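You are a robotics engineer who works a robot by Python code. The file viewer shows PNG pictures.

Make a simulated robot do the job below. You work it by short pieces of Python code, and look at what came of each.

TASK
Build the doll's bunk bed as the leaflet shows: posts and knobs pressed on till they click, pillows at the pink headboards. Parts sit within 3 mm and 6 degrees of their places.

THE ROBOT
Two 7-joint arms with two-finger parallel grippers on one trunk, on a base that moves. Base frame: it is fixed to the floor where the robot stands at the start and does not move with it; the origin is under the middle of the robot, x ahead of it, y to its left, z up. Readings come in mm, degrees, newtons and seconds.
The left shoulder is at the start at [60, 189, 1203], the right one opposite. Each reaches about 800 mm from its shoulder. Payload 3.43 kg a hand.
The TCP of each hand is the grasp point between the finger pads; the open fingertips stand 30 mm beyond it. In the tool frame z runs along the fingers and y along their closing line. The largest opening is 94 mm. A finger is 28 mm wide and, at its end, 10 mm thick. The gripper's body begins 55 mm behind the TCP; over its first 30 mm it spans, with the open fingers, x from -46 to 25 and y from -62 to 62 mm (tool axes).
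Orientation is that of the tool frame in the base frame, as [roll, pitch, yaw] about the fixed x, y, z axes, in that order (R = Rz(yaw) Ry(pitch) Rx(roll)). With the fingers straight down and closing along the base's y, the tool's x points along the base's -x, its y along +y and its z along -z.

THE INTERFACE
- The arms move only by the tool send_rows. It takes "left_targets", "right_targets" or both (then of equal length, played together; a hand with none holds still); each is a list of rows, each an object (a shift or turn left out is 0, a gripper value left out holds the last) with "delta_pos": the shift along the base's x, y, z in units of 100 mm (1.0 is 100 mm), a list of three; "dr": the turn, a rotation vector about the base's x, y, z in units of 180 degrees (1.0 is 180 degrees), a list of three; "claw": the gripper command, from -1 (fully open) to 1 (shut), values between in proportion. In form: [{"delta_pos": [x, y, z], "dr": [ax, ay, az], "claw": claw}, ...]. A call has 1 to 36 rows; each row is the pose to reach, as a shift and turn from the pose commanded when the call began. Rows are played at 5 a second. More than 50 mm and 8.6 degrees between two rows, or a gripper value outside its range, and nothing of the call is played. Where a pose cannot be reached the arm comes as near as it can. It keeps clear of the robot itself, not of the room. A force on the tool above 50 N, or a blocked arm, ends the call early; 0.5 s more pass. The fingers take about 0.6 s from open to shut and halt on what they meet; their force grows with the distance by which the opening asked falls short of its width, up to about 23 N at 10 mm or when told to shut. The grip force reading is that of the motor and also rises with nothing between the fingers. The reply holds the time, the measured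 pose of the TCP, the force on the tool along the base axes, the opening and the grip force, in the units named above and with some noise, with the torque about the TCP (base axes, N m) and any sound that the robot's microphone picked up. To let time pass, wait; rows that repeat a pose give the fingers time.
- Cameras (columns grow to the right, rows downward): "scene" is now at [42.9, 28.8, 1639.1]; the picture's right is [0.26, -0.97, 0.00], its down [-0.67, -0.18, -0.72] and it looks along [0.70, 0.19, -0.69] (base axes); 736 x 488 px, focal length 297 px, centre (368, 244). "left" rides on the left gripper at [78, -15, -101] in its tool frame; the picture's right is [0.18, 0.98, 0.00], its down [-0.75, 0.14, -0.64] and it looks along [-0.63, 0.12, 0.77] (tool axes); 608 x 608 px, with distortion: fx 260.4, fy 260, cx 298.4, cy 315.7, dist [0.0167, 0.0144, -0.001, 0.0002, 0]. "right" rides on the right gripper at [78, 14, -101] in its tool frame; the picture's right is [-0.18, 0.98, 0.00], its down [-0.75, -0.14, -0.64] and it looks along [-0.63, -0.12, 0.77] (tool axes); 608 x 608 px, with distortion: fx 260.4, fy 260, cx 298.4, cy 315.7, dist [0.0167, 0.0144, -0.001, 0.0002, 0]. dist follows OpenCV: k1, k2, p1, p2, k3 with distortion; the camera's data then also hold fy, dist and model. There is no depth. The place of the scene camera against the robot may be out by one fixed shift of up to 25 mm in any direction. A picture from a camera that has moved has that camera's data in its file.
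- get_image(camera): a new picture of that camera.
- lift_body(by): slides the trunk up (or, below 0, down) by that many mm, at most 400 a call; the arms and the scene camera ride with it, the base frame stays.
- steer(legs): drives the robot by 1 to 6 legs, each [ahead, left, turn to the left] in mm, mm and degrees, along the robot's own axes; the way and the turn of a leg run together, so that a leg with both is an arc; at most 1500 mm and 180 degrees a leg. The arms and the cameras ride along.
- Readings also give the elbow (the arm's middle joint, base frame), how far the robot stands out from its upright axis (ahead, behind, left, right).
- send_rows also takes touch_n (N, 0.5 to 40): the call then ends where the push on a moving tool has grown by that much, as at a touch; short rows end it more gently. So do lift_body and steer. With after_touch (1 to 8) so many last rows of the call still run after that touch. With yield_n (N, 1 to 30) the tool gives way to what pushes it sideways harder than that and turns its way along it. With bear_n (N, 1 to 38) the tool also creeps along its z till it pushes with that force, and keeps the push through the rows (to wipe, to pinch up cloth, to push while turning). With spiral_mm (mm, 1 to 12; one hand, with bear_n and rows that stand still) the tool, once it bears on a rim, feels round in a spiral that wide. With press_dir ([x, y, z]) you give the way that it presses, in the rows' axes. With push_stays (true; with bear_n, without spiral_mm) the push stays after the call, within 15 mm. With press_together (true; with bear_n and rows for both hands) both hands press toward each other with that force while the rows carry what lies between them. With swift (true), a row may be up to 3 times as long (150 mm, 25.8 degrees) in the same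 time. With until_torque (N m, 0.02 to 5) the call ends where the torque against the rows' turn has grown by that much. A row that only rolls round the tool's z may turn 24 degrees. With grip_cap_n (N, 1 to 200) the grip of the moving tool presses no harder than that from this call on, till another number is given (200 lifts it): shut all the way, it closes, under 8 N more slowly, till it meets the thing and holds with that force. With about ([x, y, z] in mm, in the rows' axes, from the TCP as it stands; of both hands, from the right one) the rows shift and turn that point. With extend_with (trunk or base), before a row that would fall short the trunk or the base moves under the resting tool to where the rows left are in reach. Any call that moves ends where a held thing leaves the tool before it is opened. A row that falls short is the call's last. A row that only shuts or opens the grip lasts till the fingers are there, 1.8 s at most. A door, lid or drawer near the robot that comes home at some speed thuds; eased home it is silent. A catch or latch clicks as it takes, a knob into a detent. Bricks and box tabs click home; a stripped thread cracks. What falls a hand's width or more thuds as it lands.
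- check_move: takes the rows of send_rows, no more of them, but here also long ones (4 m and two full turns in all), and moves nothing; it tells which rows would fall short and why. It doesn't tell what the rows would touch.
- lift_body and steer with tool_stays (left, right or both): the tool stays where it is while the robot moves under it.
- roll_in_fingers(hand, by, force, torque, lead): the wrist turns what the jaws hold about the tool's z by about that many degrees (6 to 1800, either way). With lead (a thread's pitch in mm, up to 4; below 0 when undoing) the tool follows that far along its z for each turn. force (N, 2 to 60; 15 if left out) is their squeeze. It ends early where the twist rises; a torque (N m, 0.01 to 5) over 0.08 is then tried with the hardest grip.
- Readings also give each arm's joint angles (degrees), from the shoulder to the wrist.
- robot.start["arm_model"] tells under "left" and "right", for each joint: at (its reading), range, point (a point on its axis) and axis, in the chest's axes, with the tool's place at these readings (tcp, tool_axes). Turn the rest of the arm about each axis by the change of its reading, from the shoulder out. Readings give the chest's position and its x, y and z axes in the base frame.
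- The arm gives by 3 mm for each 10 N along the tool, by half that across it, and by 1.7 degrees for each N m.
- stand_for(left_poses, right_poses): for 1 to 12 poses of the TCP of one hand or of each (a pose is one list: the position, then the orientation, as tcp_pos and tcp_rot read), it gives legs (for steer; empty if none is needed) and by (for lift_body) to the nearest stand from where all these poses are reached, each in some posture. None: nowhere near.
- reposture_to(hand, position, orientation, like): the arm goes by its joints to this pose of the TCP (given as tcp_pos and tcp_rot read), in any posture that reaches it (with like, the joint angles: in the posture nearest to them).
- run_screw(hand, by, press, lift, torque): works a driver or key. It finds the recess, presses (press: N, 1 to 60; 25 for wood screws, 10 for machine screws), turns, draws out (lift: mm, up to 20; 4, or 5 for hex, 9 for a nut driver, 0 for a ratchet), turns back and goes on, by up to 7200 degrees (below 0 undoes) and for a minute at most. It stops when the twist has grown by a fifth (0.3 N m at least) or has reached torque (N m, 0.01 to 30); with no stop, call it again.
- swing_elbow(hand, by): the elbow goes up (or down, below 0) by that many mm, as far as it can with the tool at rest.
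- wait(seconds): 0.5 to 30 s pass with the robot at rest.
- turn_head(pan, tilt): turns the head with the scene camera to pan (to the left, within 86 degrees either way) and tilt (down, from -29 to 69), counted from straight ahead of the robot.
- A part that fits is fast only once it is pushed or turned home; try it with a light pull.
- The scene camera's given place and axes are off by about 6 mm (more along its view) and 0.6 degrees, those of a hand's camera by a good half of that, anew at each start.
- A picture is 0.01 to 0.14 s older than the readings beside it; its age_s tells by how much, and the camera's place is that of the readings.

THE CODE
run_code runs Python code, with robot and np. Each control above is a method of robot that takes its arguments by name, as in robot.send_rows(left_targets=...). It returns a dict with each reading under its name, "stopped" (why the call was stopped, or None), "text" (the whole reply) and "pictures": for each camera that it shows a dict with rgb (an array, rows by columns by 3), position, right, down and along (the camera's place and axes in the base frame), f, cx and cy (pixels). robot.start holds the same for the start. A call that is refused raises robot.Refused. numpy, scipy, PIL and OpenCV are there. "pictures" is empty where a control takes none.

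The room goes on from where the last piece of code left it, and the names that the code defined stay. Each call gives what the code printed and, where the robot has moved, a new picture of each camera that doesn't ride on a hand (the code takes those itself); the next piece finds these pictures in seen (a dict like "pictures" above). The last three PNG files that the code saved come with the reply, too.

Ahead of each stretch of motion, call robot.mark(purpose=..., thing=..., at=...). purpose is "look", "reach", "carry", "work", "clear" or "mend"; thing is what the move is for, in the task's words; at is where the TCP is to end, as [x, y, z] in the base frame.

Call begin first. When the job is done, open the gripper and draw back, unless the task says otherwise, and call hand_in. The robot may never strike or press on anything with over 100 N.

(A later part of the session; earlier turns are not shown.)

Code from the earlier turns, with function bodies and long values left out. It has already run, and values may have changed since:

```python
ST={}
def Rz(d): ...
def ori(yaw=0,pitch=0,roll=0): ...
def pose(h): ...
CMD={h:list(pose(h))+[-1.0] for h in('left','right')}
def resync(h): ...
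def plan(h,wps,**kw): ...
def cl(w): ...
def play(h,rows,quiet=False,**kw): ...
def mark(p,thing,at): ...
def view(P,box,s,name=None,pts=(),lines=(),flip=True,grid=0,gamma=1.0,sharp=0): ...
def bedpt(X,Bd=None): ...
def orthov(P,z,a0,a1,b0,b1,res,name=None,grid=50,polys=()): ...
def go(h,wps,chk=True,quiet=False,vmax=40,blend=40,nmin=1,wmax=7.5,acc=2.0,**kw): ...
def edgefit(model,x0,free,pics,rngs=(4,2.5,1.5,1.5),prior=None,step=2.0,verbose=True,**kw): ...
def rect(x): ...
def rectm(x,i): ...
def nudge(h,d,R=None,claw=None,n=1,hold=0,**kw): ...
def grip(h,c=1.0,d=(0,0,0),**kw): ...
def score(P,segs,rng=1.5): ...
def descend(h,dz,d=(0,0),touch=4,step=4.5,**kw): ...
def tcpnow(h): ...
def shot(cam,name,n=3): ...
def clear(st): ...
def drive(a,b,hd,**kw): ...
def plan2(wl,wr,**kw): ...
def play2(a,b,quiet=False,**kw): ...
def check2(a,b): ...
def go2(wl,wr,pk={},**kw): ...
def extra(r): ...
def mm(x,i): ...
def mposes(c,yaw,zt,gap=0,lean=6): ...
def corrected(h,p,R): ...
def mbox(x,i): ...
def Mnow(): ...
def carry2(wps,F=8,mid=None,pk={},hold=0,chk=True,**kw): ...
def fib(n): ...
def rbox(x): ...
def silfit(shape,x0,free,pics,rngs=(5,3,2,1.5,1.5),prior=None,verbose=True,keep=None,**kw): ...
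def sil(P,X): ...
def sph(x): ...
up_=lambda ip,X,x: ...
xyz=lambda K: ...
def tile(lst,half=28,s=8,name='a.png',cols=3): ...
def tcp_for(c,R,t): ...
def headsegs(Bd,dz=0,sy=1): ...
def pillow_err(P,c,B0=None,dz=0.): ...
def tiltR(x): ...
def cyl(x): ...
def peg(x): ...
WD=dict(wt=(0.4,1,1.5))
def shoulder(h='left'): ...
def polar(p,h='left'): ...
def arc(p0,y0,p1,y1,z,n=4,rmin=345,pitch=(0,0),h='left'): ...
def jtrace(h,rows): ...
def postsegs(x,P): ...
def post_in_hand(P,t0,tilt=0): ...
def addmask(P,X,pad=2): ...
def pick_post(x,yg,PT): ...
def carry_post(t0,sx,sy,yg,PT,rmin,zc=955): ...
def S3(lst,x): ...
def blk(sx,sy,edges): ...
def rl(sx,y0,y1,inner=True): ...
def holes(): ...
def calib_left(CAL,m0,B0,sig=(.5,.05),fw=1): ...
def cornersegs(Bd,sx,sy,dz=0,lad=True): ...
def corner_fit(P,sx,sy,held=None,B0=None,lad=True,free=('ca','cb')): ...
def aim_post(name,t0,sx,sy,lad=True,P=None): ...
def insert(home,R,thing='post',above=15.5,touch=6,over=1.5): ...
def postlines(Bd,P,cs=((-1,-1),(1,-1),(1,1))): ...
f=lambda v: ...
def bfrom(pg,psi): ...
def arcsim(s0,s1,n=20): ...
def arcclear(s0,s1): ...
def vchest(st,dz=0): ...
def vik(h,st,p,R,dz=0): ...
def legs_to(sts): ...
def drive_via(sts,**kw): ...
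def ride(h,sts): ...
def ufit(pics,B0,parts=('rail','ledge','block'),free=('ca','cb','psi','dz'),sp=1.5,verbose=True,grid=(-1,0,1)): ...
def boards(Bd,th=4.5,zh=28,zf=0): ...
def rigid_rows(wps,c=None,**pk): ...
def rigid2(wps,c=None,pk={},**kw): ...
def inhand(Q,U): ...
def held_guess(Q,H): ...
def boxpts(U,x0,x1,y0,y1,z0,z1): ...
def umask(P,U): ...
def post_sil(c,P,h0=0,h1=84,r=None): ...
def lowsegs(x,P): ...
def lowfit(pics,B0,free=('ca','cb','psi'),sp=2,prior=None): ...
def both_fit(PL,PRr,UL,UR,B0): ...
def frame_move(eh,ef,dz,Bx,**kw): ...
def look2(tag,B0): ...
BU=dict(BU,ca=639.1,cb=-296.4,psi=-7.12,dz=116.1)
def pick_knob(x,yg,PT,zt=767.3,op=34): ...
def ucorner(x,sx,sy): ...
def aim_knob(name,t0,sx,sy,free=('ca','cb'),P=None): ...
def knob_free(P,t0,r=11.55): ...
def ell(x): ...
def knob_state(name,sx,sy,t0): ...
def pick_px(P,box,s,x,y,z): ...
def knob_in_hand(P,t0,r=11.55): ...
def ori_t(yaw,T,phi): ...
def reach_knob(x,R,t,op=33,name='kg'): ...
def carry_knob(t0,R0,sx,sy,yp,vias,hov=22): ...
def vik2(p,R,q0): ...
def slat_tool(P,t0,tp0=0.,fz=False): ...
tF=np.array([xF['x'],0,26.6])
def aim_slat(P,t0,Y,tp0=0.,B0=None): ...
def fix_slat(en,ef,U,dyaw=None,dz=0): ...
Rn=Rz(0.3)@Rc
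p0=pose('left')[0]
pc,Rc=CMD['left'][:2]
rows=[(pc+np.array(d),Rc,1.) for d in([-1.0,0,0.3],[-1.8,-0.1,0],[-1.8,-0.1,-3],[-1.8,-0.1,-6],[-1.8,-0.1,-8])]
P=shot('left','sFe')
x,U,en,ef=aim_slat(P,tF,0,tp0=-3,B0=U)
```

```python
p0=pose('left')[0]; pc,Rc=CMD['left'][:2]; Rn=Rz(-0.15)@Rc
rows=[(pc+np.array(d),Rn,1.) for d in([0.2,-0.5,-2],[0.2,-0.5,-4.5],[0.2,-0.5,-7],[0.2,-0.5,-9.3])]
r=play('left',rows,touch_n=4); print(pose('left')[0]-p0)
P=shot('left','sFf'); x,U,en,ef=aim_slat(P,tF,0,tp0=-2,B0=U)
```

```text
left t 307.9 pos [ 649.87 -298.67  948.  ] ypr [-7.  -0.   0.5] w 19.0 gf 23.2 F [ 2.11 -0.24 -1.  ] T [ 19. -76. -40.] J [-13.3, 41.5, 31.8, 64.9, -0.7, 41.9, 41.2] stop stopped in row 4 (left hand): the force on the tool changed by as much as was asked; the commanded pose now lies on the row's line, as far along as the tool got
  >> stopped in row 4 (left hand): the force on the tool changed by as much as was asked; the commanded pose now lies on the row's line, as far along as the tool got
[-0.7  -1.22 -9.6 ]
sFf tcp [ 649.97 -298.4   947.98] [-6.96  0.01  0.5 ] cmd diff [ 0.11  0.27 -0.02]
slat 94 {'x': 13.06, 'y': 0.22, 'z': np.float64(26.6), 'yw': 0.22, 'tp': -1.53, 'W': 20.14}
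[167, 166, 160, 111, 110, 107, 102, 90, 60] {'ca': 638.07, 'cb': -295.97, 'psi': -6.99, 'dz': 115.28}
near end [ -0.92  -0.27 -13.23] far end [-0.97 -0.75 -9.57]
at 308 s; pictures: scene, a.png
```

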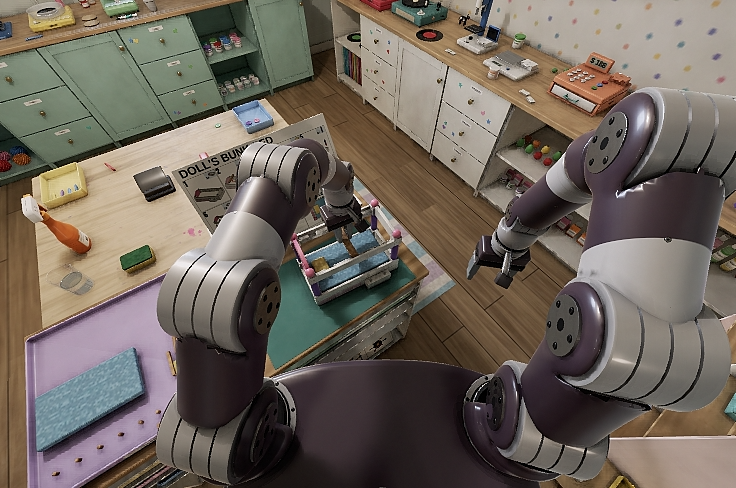

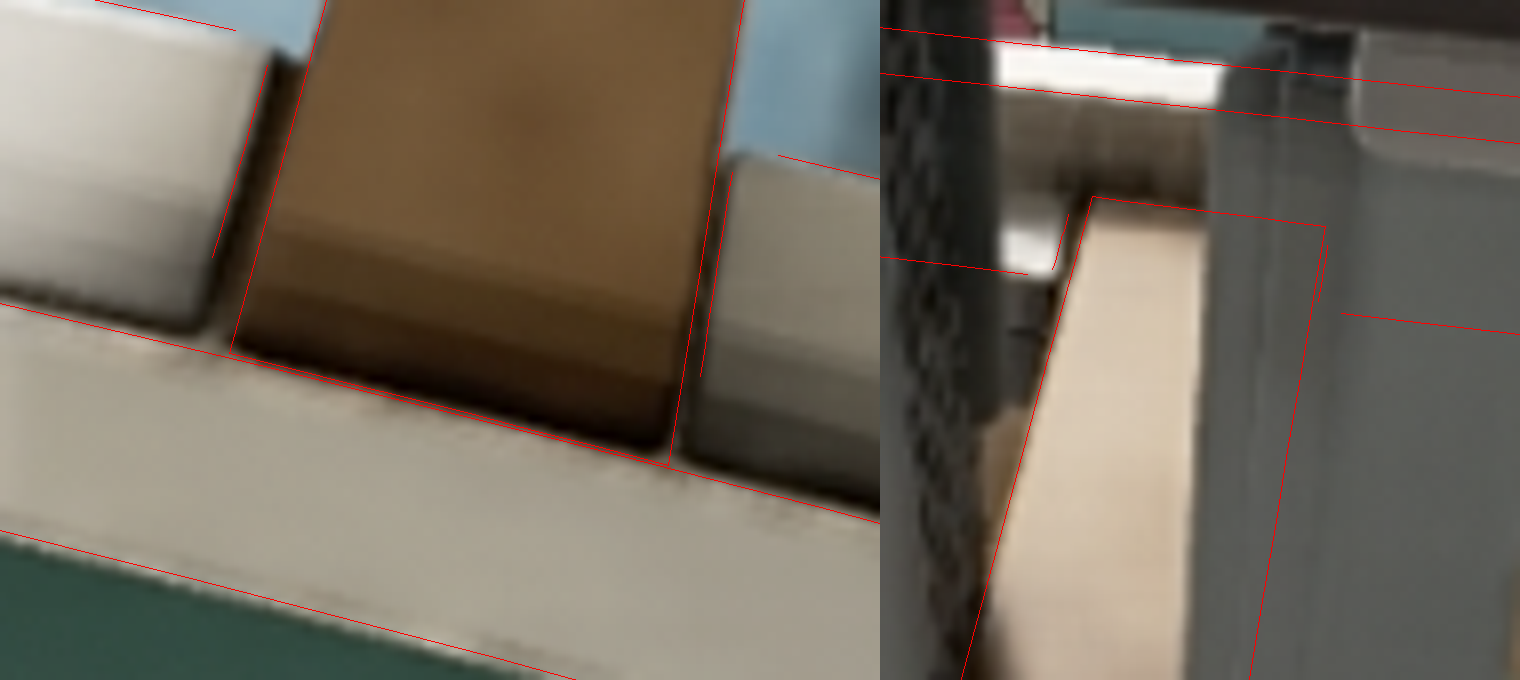

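```python
p=CMD['left'][0].copy()
mark('clear','slat',p+[0,0,65])
r=grip('left',cl(30),quiet=True)
RC=ori(88.5,-11); hC=np.array([533,256,842.])
wps=[(p+[0,0,68],None),(np.array([690,-60,1010.]),ori(22,-4),cl(15)),(np.array([610,190,930.]),ori(66,-10),1.0),(hC+[3,-2,22],RC),(hC,RC)]
rows=plan('left',wps,vmax=45,wmax=8.2,blend=20); Q=jtrace('left',rows); assert Q[:,5].min()>10
mark('reach','slat',[530,258,801])
r=go('left',wps,vmax=45,wmax=8.2,blend=20)
P=shot('left','sCh')
xs=edgefit(rectm,dict(a=528,b=253,z=771.3,yaw=88.5,L=137,W=20.3),['a','b','yaw'],[P],rngs=(5,3,1.5,1.2),**WD)
view(P,(104,204,504,604),2.4,'a.png',lines=[rect(xs)+rect(xs)[:1]])
orthov(P,771.3,490,620,160,340,.2,'b.png',grid=20)
```

```text
J6 18.0 47.0 J5 22.0 J7 17.0 41.0 J1 -13.0 85.0 err 0.0 n 18
left t 313.1 pos [532.3  256.76 845.1 ] ypr [ 88.5 -10.6  -0.2] w 0.1 gf 18.3 F [0.26 0.32 0.3 ] T [27.  9. 50.] J [84.7, 32.2, 55.2, 84.7, 23.0, 17.5, 15.7] stop None
sCh tcp [532.87 257.11 845.19] [ 88.49 -10.65  -0.23] cmd diff [-0.13  1.11  3.19]
{'a': 526.76, 'b': 253.39, 'yaw': 87.74} n 34 med 0.07
at 313 s; pictures: scene, a.png, b.png
```

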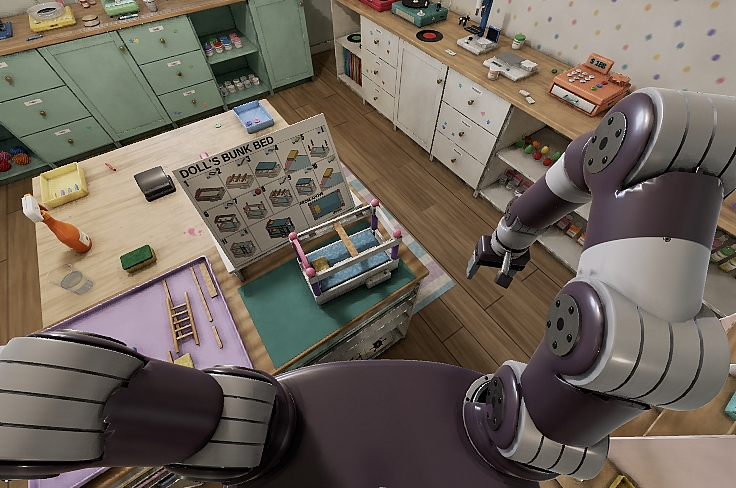

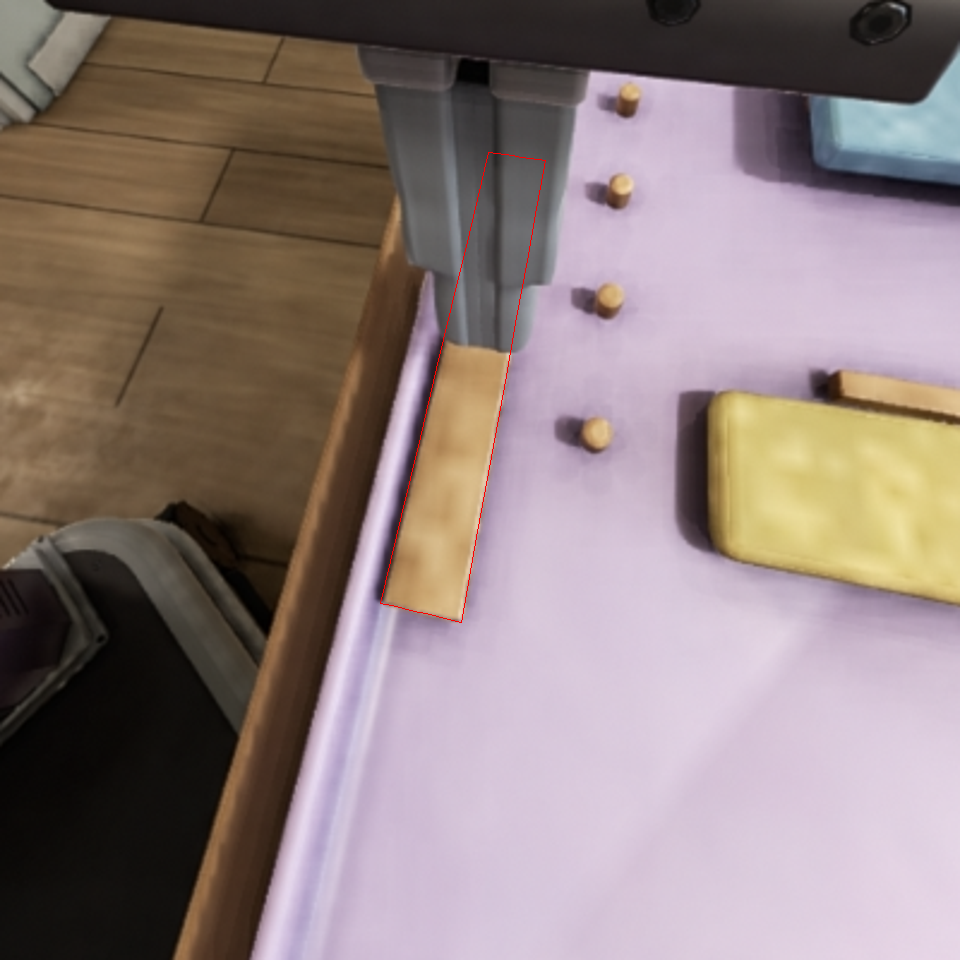

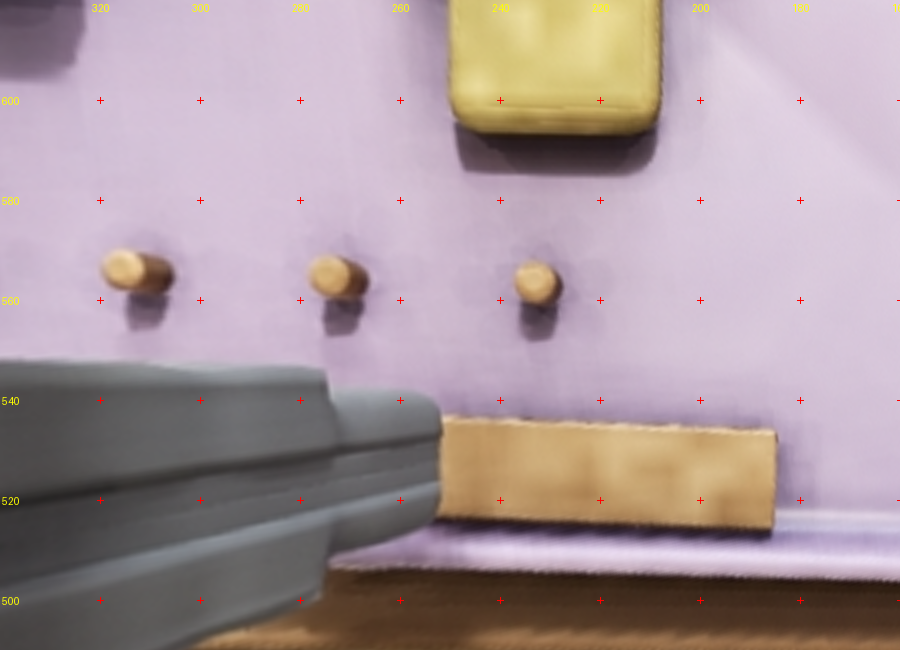

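```python
g=np.array([529.3,255.8,802.9]); pc,Rc=corrected('left',g,RC); pc=g+0.6*(pc-g)
mark('reach','slat',g)
r=go('left',[(pc+[0,0,6],Rc)],vmax=16,quiet=True); e=tcpnow('left')[0]-g; print(e)
r=descend('left',e[2]+3,-e[:2]*.6,touch=3,step=2.5); p1=pose('left')[0]; print(p1-g)
if r['stopped'] or ST['left_ft_force'][2]>1.5:
    mark('work','slat',p1+[14.5,0,0])
    pc,Rc=CMD['left'][:2]; w=Rz(-1.5)[:,0]
    r=play('left',[(pc+w*s,Rc,1.) for s in(2,6,10.5,15,15)],bear_n=4); print(pose('left')[0]-p1)
P=shot('left','sCd')
xs2=edgefit(rectm,dict(xs,a=xs['a']+pose('left')[0][0]-p1[0]),['a','b','yaw'],[P],rngs=(5,3,1.5,1.2),**WD)
view(P,(154,244,494,584),2.8,'a.png',lines=[rect(xs2)+rect(xs2)[:1]])
```

```text
[0.49 0.64 4.17]
left t 315.3 pos [528.66 255.41 807.  ] ypr [ 88.6 -11.1   0.2] w 0.1 gf 17.9 F [0.53 0.63 0.3 ] T [-22. -23.  20.] J [85.0, 39.4, 56.8, 78.3, 25.5, 15.8, 12.9] stop stopped in row 3 (left hand): the force on the tool changed by as much as was asked; the commanded pose now lies on the row's line, as far along as the tool got
  >> stopped in row 3 (left hand): the force on the tool changed by as much as was asked; the commanded pose now lies on the row's line, as far along as the tool got
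[-0.64 -0.39  4.1 ]
left t 316.6 pos [543.64 255.19 805.6 ] ypr [ 88.6 -11.1   0.2] w 0.1 gf 18.1 F [-1.    1.15  2.6 ] T [ 13.  27. -20.] J [82.9, 40.9, 54.9, 77.6, 24.9, 16.8, 15.7] stop None
[14.99 -0.22 -1.4 ]
sCd tcp [543.98 254.93 805.88] [ 88.66 -11.11   0.23] cmd diff [ 0.34 -0.26  0.28]
{'a': 540.79, 'b': 253.17, 'yaw': 94.06} n 5 med 0.21
at 317 s; pictures: scene, a.png
```

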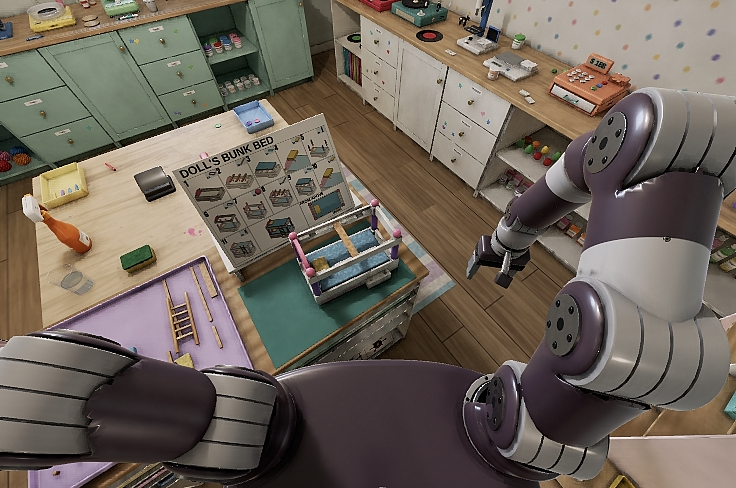

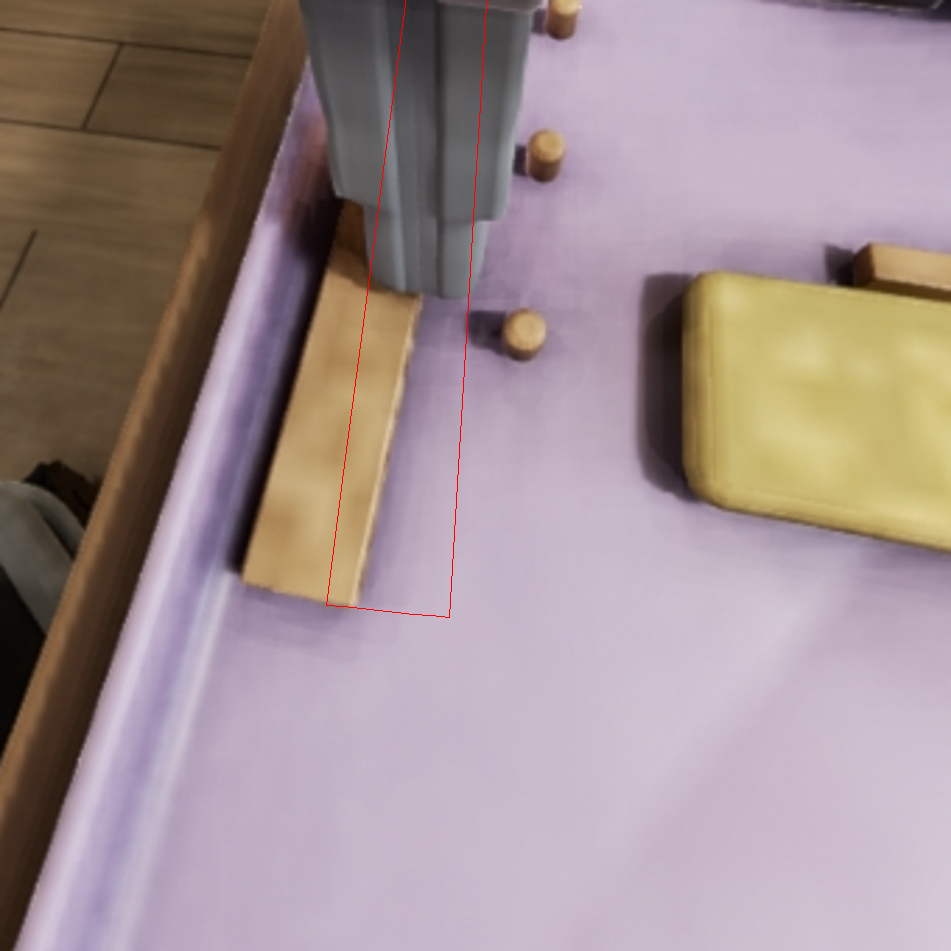

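```python
def fit_slat(P,x0,das=(0,),dys=(0,)):
    best=None; w=Rz(x0['yaw'])[:,1]
    for da in das:
        for dy in dys:
            x=edgefit(rectm,dict(x0,a=x0['a']+da*w[0],b=x0['b']+da*w[1],yaw=x0['yaw']+dy),['a','b','yaw'],[P],rngs=(4,2.5,1.5,1.2),verbose=False,**WD); sc=score(P,rectm(x,0))
            if best is None or sc>best[0]: best=(sc,x)
    print(round(best[0]),{k:round(best[1][k],2) for k in('a','b','yaw')}); return best[1]
xs2=fit_slat(P,dict(xs,a=533),das=(-3,0,3),dys=(-2,0,2))
p1=pose('left')[0]; need=541.5-xs2['a']; print(need)
pc,Rc=CMD['left'][:2]; w=Rz(-1.5)[:,0]
r=play('left',[(pc+w*s,Rc,1.) for s in(need*.3,need*.65,need,need)],bear_n=4); print(pose('left')[0]-p1)
P=shot('left','sCe')
xs3=fit_slat(P,dict(xs2,a=539),das=(-6,-3,0,3),dys=(-2,0,2))
view(P,(154,244,494,584),2.8,'a.png',lines=[rect(xs3)+rect(xs3)[:1]])
```

```text
30 {'a': 533.11, 'b': 252.99, 'yaw': 87.84}
8.391814577869695
left t 317.8 pos [551.7  255.09 805.9 ] ypr [ 88.6 -11.1   0.3] w 0.1 gf 18.0 F [-0.9  -2.56  3.5 ] T [4. 9. 0.] J [81.7, 41.8, 53.7, 77.1, 24.4, 17.5, 17.4] stop None
[ 8.05 -0.1   0.3 ]
sCe tcp [552.02 254.64 805.65] [ 88.66 -11.1    0.3 ] cmd diff [ 0.33 -0.44 -0.25]
30 {'a': 540.74, 'b': 252.73, 'yaw': 87.99}
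at 318 s; pictures: scene, a.png
```

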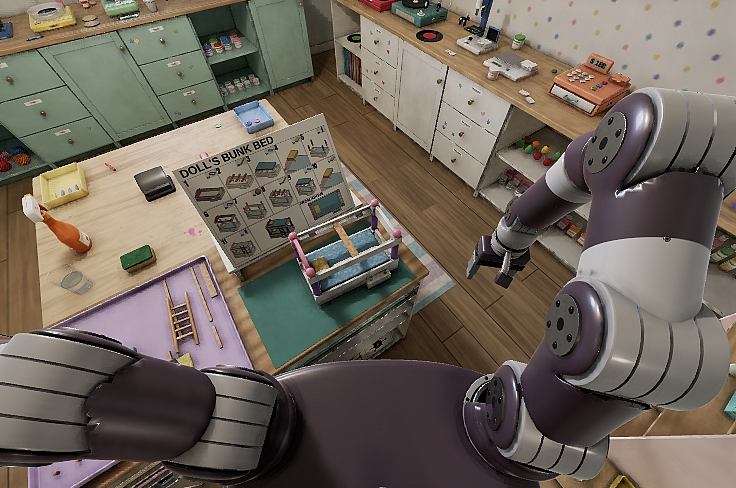

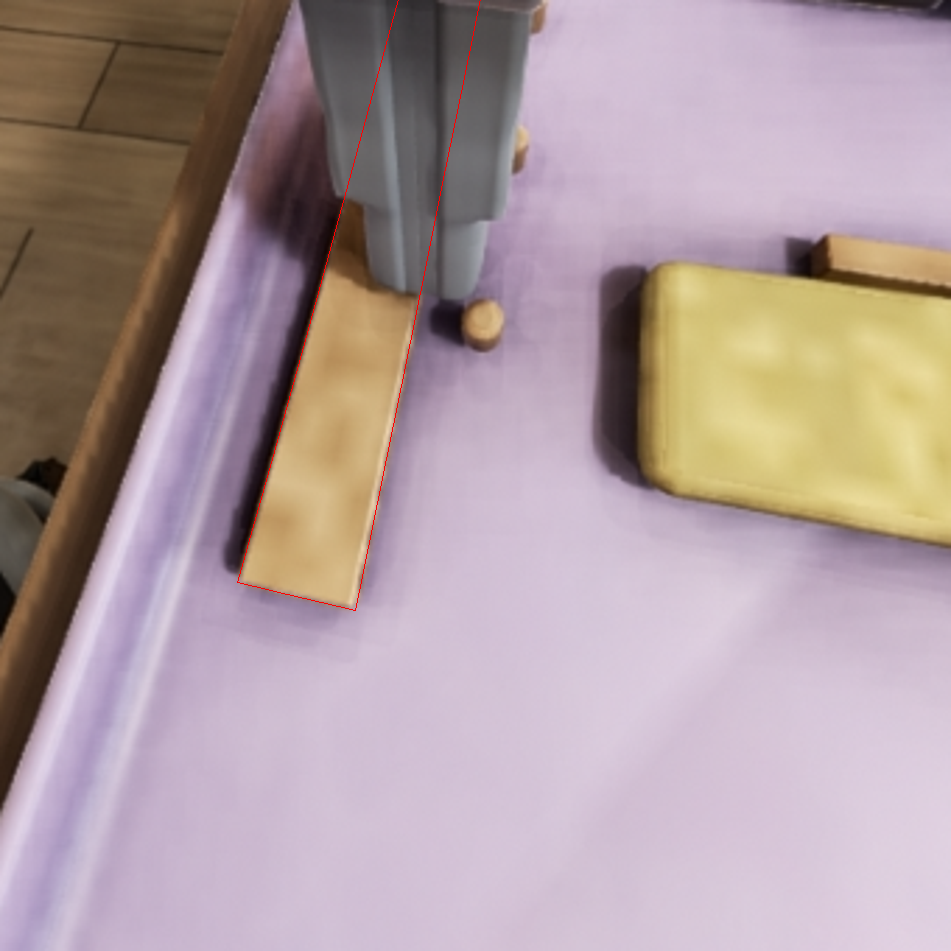

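```python
p1=pose('left')[0]; resync('left'); pc,Rc=CMD['left'][:2]; Rg=ori(88.1,-11)@pose('left')[1].T@Rc
d=np.array([xs3['a']-p1[0]-0.1,1.3,0])
mark('reach','slat',p1+d-[0,0,4])
r=play('left',[(pc+[0,0,5],Rc,1.),(pc+d*.6+[0,0,7],Rg,cl(16)),(pc+d+[0,0,5],Rg,cl(27)),(pc+d+[0,0,4],Rg,cl(27))])
P=shot('left','sCf'); xs4=fit_slat(P,xs3); p,R=P['tcpc']; t=R.T@(xyz(xs4)-p); print('slat in tool',t)
view(P,(154,244,494,584),2.8,'a.png',lines=[rect(xs4)+rect(xs4)[:1]])
```

```text
left t 319.1 pos [541.13 255.73 807.8 ] ypr [ 88.  -11.   -0.3] w 27.2 gf 0.2 F [-0.89 -0.24  0.5 ] T [13.  5. 10.] J [83.5, 39.7, 55.9, 77.7, 26.1, 16.6, 13.4] stop None
sCf tcp [541.45 255.23 807.98] [ 88.05 -11.02  -0.25] cmd diff [ 0.8  -1.16 -1.92]
49 {'a': 540.5, 'b': 251.81, 'yaw': 87.7}
slat in tool [-3.63  0.99 36.66]
at 319 s; pictures: scene, a.png
```

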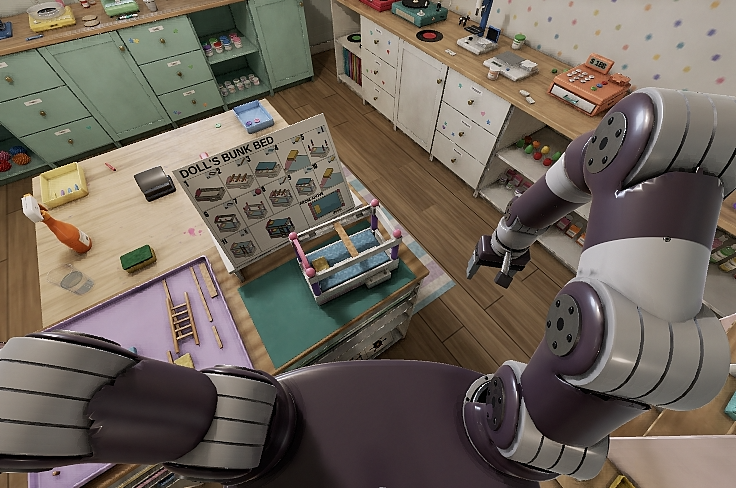

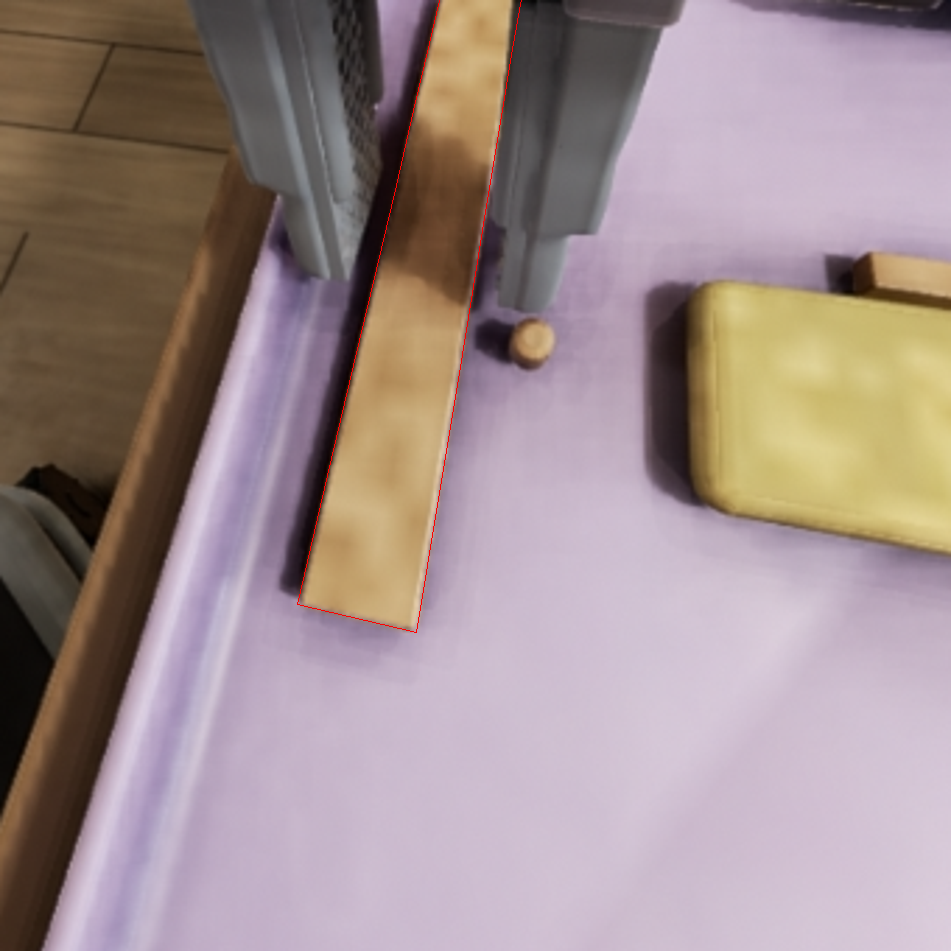

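```python
r=nudge('left',[-0.5,0.8,-7.8],n=3)
p=pose('left')[0]
r=grip('left',1.0,(0,0,-1.5) if p[2]>802.6 and ST['left_ft_force'][2]<1.5 else (0,0,0))
P=shot('left','sCg'); p,R=P['tcpc']
xs5=fit_slat(P,dict(xs4,z=772.5)); tC=R.T@(xyz(xs5)-p); print(tC)
xC,ne,fe,S_=slat_tool(P,tC,tp0=-11); print(ne,fe)
view(P,(154,244,494,584),2.8,'a.png',gamma=.8,lines=[list(s) for s in S_])
```

```text
left t 319.8 pos [540.26 256.93 802.3 ] ypr [ 88.  -11.1  -0.3] w 27.2 gf 0.1 F [ 0.66  0.68 -0.2 ] T [ 32. -49.   0.] J [83.7, 41.1, 56.0, 76.5, 26.3, 16.4, 12.9] stop None
left t 320.4 pos [540.54 256.57 802.5 ] ypr [ 88.  -11.   -0.3] w 18.9 gf 23.3 F [0.27 0.09 0.1 ] T [ 27.   9. -10.] J [83.5, 41.1, 56.0, 76.6, 26.2, 16.3, 13.1] stop None
sCg tcp [540.94 256.56 802.2 ] [ 88.02 -10.96  -0.28] cmd diff [ 0.79 -0.62  0.1 ]
32 {'a': 540.81, 'b': 252.58, 'yaw': 87.71}
[-1.73  0.14 29.92]
slat 79 {'x': -1.42, 'y': 0.15, 'z': np.float64(29.92), 'yw': 0.4, 'tp': -11.42, 'W': 20.18}
[538.03 184.08 772.02] [543.54 320.46 773.1 ]
at 320 s; pictures: scene, a.png
```

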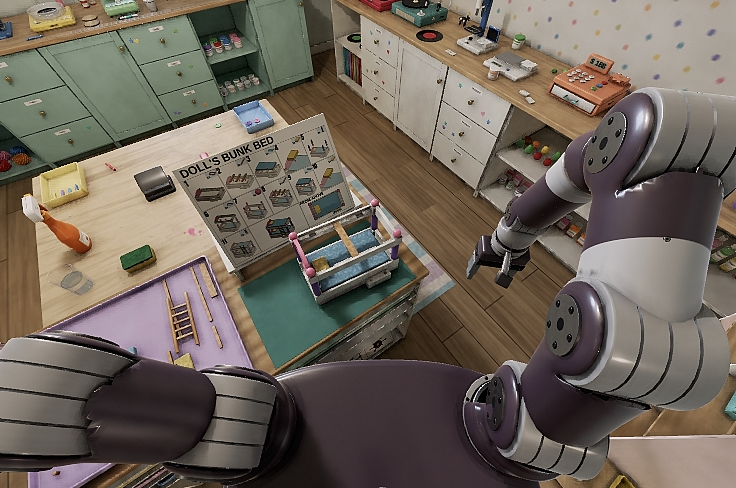

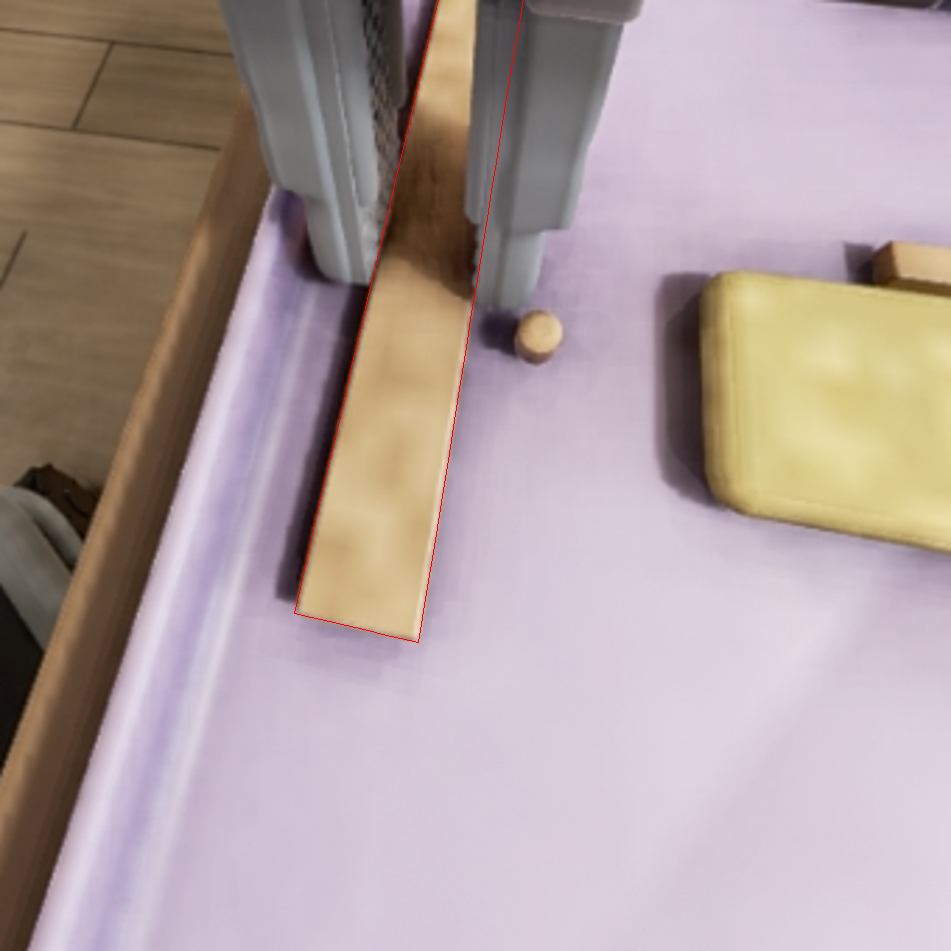

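```python
BU=dict(BU,ca=638.4,cb=-296.0,psi=-7.0,dz=116.2)
tC=np.array([-1.5,0.1,29.6]); p=CMD['left'][0].copy(); Rp=ori(BU['psi']+0.2,-11); tg=bedpt([-0.8,75,944.5],BU)-Rp@tC
wps=[(p+[1,0,45],None),(np.array([620,170,950.]),ori(60,-11)),(np.array([675,-40,1018.]),ori(18,-11)),(np.array([662,-170,1020.]),ori(-2,-11)),(np.r_[tg[:2],1010],Rp),(tg,None)]
rows=plan('left',wps,vmax=45,wmax=8.2,blend=22); Q=jtrace('left',rows); assert Q[:,5].min()>10
mark('carry','slat',tg-[0,0,21]); r=go('left',wps,vmax=45,wmax=8.2,blend=22)
P=shot('left','sCa'); x,U,en,ef=aim_slat(P,tC,75,tp0=-11)
view(P,(104,204,504,604),2.4,'b.png',gamma=.8)
```

```text
J6 17.0 53.0 J5 24.0 J7 16.0 26.0 J1 -3.0 83.0 err 0.0 n 16
left t 324.6 pos [ 650.29 -220.3   973.6 ] ypr [ -6.7 -11.   -0.2] w 18.9 gf 22.9 F [ 0.26  0.32 -0.1 ] T [ 14. -18.  30.] J [-3.0, 35.9, 31.1, 73.3, 7.6, 49.2, 25.2] stop None
sCa tcp [ 650.78 -220.7   973.69] [ -6.78 -10.99  -0.15] cmd diff [-0.1   1.36 -0.16]
slat 75 {'x': -1.34, 'y': 0.17, 'z': np.float64(29.6), 'yw': 0.05, 'tp': -10.72, 'W': 19.98}
[145, 139, 139, 138, 137, 137, 133, 119, 81] {'ca': 638.18, 'cb': -295.06, 'psi': -6.83, 'dz': 116.81}
near end [-0.67  0.39 10.38] far end [-0.67  0.46  9.74]
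at 325 s; pictures: scene, a.png, b.png
```

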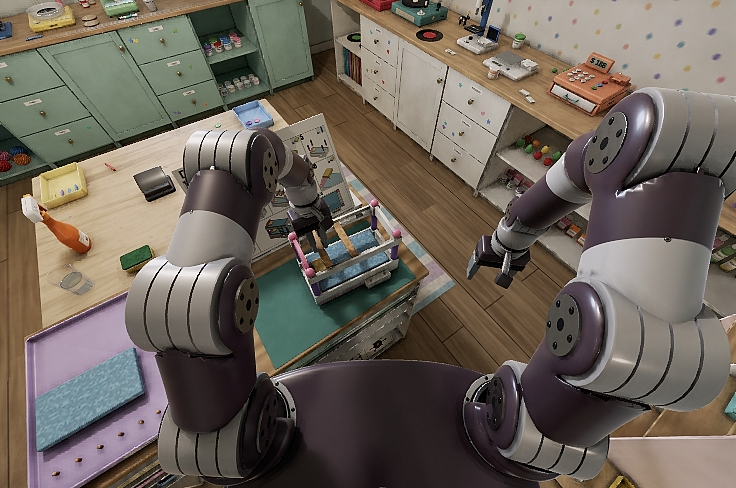

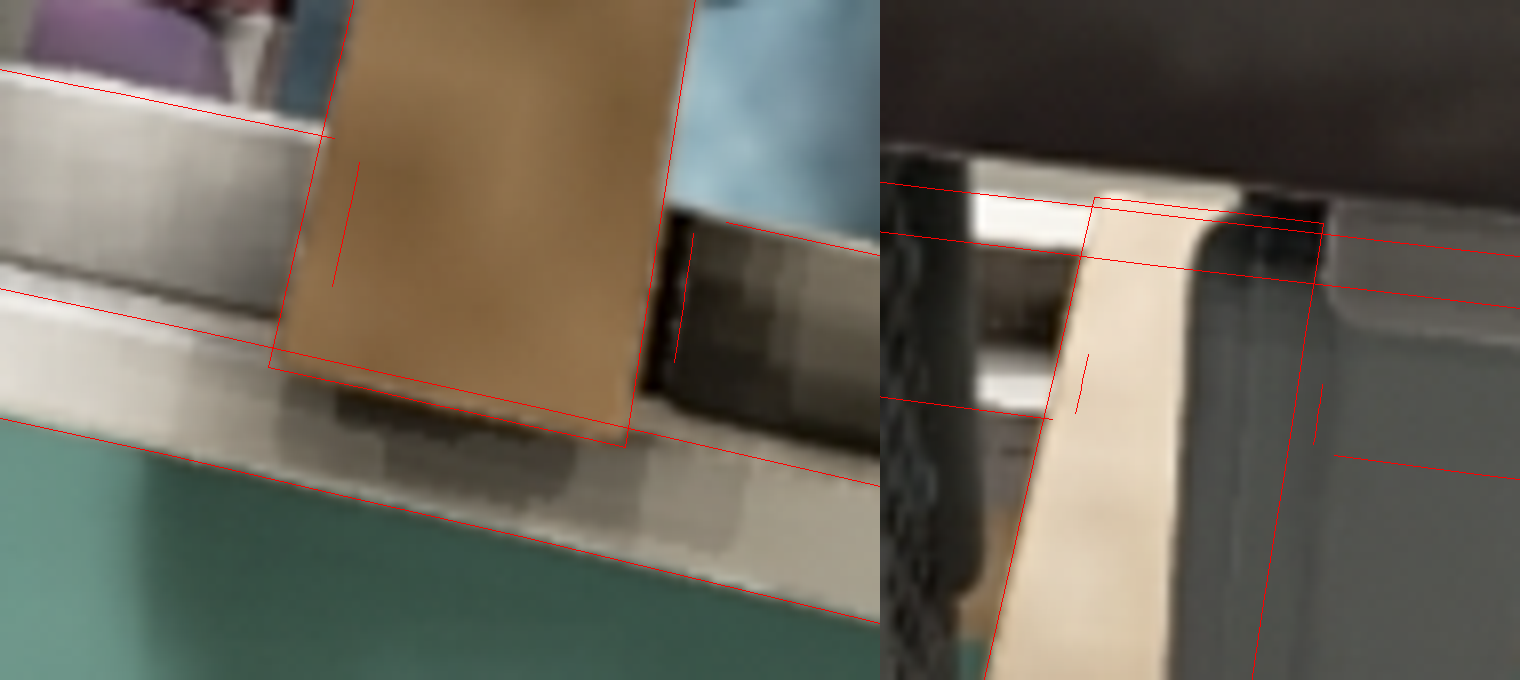

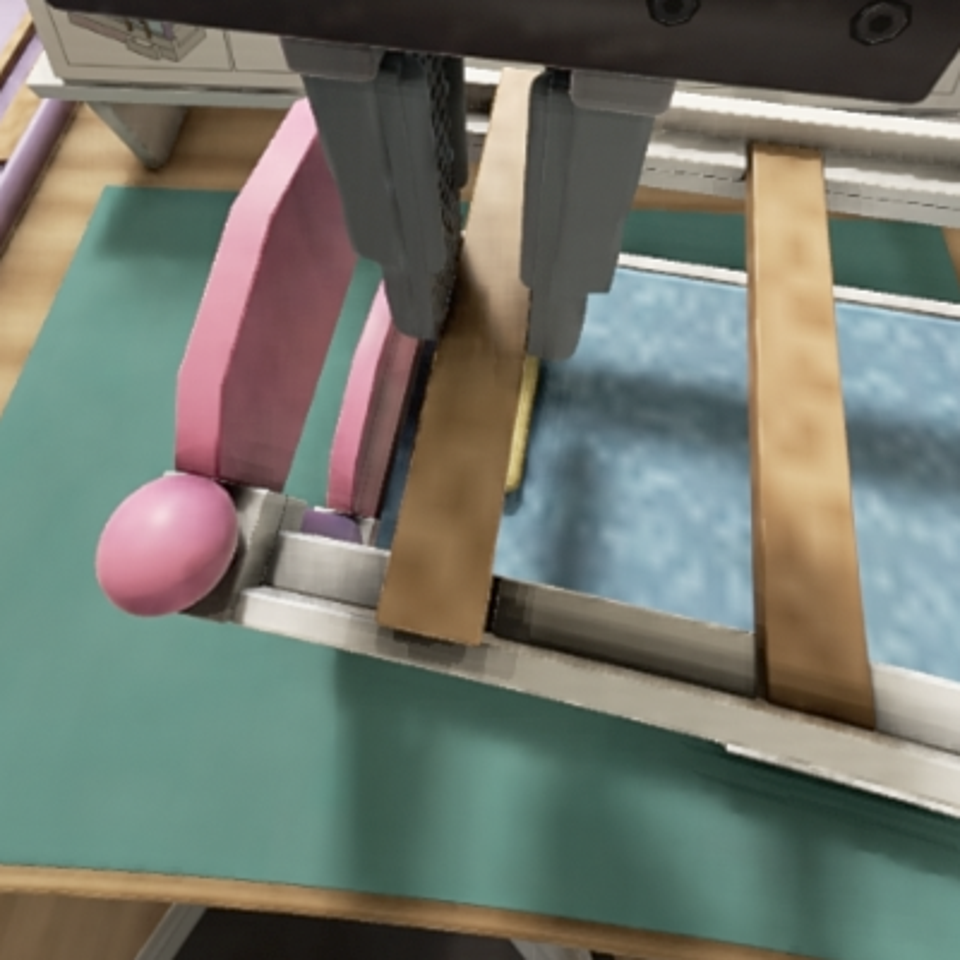

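```python
p0=pose('left')[0]; pc,Rc=CMD['left'][:2]
rows=[(pc+np.array([0.5,-0.4,-z]),Rc,1.) for z in(2.5,6,9.5,12)]
r=play('left',rows,touch_n=3); print(pose('left')[0]-p0)
P=shot('left','sCb'); x,U,en,ef=aim_slat(P,tC,75,tp0=-11,B0=U)
```

```text
left t 325.8 pos [ 652.35 -222.95  962.  ] ypr [ -6.7 -11.   -0.2] w 18.9 gf 22.9 F [-0.9   0.21 -0.1 ] T [ 13.  49. -20.] J [-3.1, 37.8, 31.3, 72.2, 7.8, 48.3, 25.1] stop None
[  2.05  -2.65 -11.6 ]
sCb tcp [ 652.38 -223.33  961.4 ] [ -6.76 -11.02  -0.21] cmd diff [ 1.   -0.87 -0.44]
slat 80 {'x': -2.07, 'y': 0.15, 'z': np.float64(29.6), 'yw': 0.07, 'tp': -10.47, 'W': 19.84}
[132, 132, 116, 109, 108, 108, 106, 63, 57] {'ca': 638.76, 'cb': -296.28, 'psi': -7.07, 'dz': 117.11}
near end [ 0.92 -1.25 -2.02] far end [ 0.91 -0.57 -3.31]
at 326 s; pictures: scene, a.png
```

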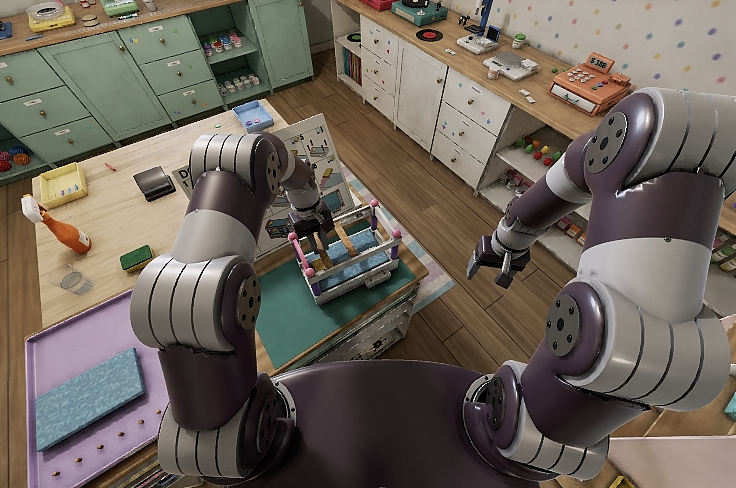

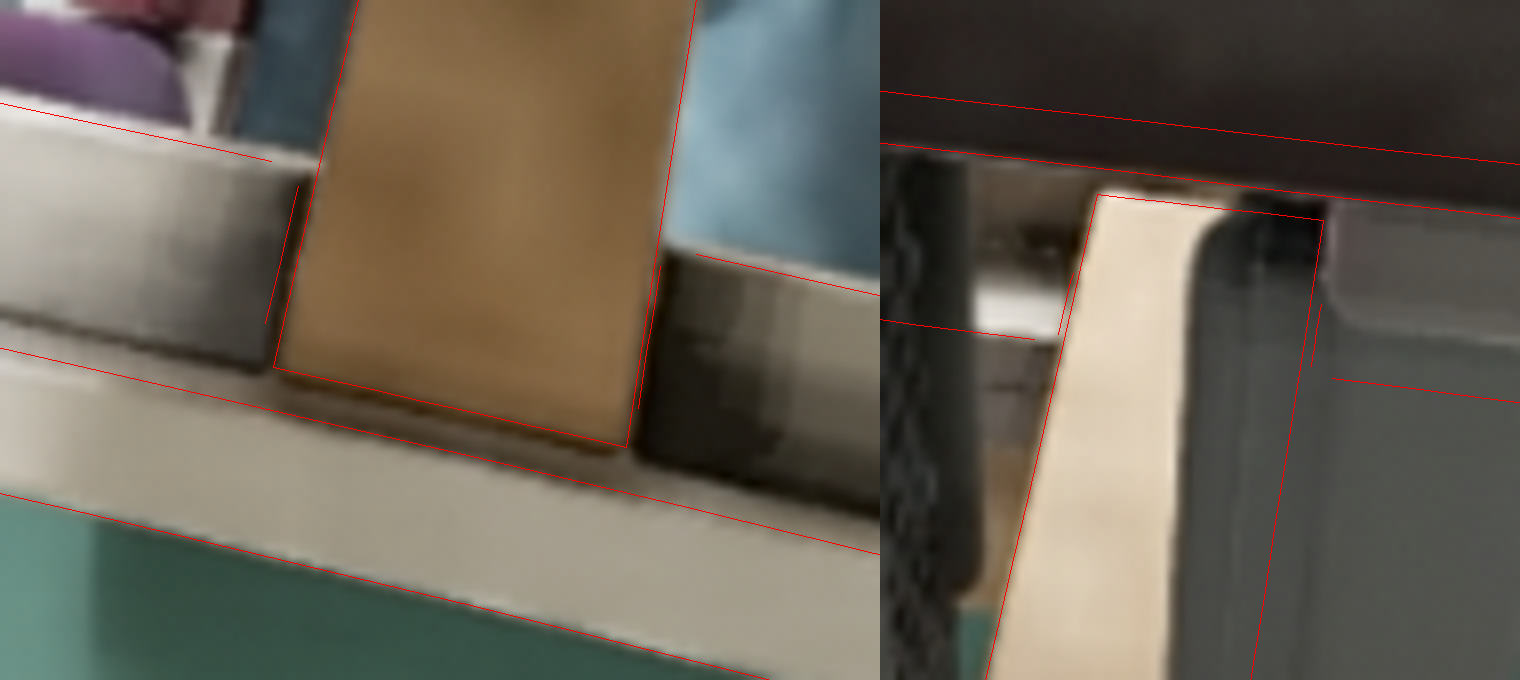

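```python
p0=pose('left')[0]; pc,Rc=CMD['left'][:2]
rows=[(pc+np.array([-0.6,1.0,-z]),Rc,1.) for z in(0.3,2,4.5,7,9.5)]
r=play('left',rows,touch_n=3.5); print(pose('left')[0]-p0)
P=shot('left','sCi'); x,U,en,ef=aim_slat(P,tC,75,tp0=-11,B0=U)
```

```text
left t 327.6 pos [ 650.33 -222.76  952.7 ] ypr [ -6.7 -11.   -0.2] w 18.9 gf 23.1 F [-0.05  0.58 -0.2 ] T [  0. -22. -50.] J [-3.2, 38.4, 31.8, 72.2, 7.9, 47.2, 25.0] stop stopped in row 5 (left hand): the force on the tool changed by as much as was asked; the commanded pose now lies on the row's line, as far along as the tool got
  >> stopped in row 5 (left hand): the force on the tool changed by as much as was asked; the commanded pose now lies on the row's line, as far along as the tool got
[-2.02  0.19 -9.3 ]
sCi tcp [ 650.61 -222.45  952.63] [ -6.77 -11.05  -0.16] cmd diff [ 0.28  0.31 -0.07]
slat 74 {'x': -1.45, 'y': 0.12, 'z': np.float64(29.6), 'yw': 0.24, 'tp': -11.19, 'W': 19.9}
[120, 116, 116, 115, 88, 84, 50, 46, 43] {'ca': 637.97, 'cb': -300.62, 'psi': -6.95, 'dz': 109.87}
near end [-1.15  4.17 -4.24] far end [-1.15  4.12 -3.91]
at 328 s; pictures: scene, a.png
```

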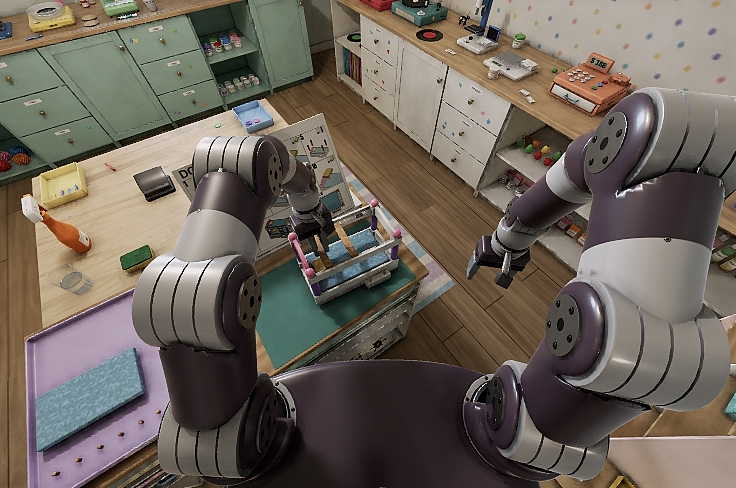

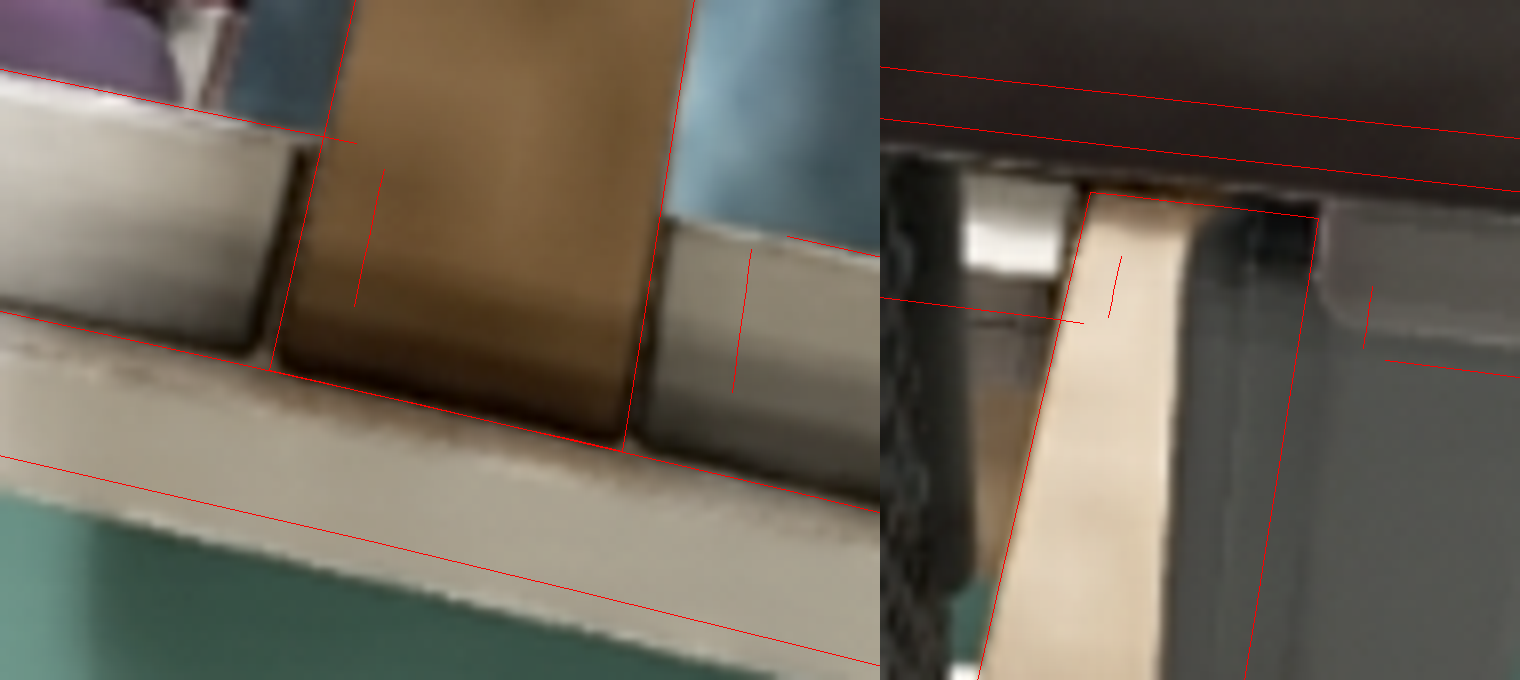

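```python
p=CMD['left'][0].copy()
mark('clear','slat',p+[0,0,65])
r=grip('left',cl(30),quiet=True)
RE=ori(-1.5,4); hE=np.array([848,100,846.])
wps=[(p+[0,0,68],None),(np.array([700,10,1008.]),ori(-4,-2),cl(15)),(np.array([800,104,915.]),ori(-2,3),1.0),(hE+[-2,1,20],RE),(hE,RE)]
rows=plan('left',wps,vmax=45,wmax=8.2,blend=20); Q=jtrace('left',rows); assert Q[:,5].min()>10
mark('reach','slat',[855,95,804])
r=go('left',wps,vmax=45,wmax=8.2,blend=20)
P=shot('left','sEh')
xs=fit_slat(P,dict(a=856,b=93.5,z=772.3,yaw=-1.5,L=137,W=20.3),das=(-2,0,2))
view(P,(104,204,504,604),2.4,'a.png',lines=[rect(xs)+rect(xs)[:1]])
orthov(P,772.3,720,900,40,160,.15,'b.png',grid=10); print(P['position'])
```

```text
J6 33.0 53.0 J5 8.0 J7 -9.0 26.0 J1 -3.0 41.0 err 0.0 n 14
left t 331.6 pos [850.39 103.23 847.6 ] ypr [-1.7  3.9  0. ] w 0.0 gf 18.6 F [-0.93 -0.33  0.3 ] T [-5. 13. 10.] J [40.4, 65.4, 24.8, 48.6, 0.9, 37.3, -8.3] stop None
sEh tcp [850.42 103.45 847.3 ] [-1.68  3.82 -0.01] cmd diff [2.42 3.45 1.3 ]
22 {'a': 855.46, 'b': 93.44, 'yaw': -1.57}
[765.23  91.82 936.87]
at 332 s; pictures: scene, a.png, b.png
```

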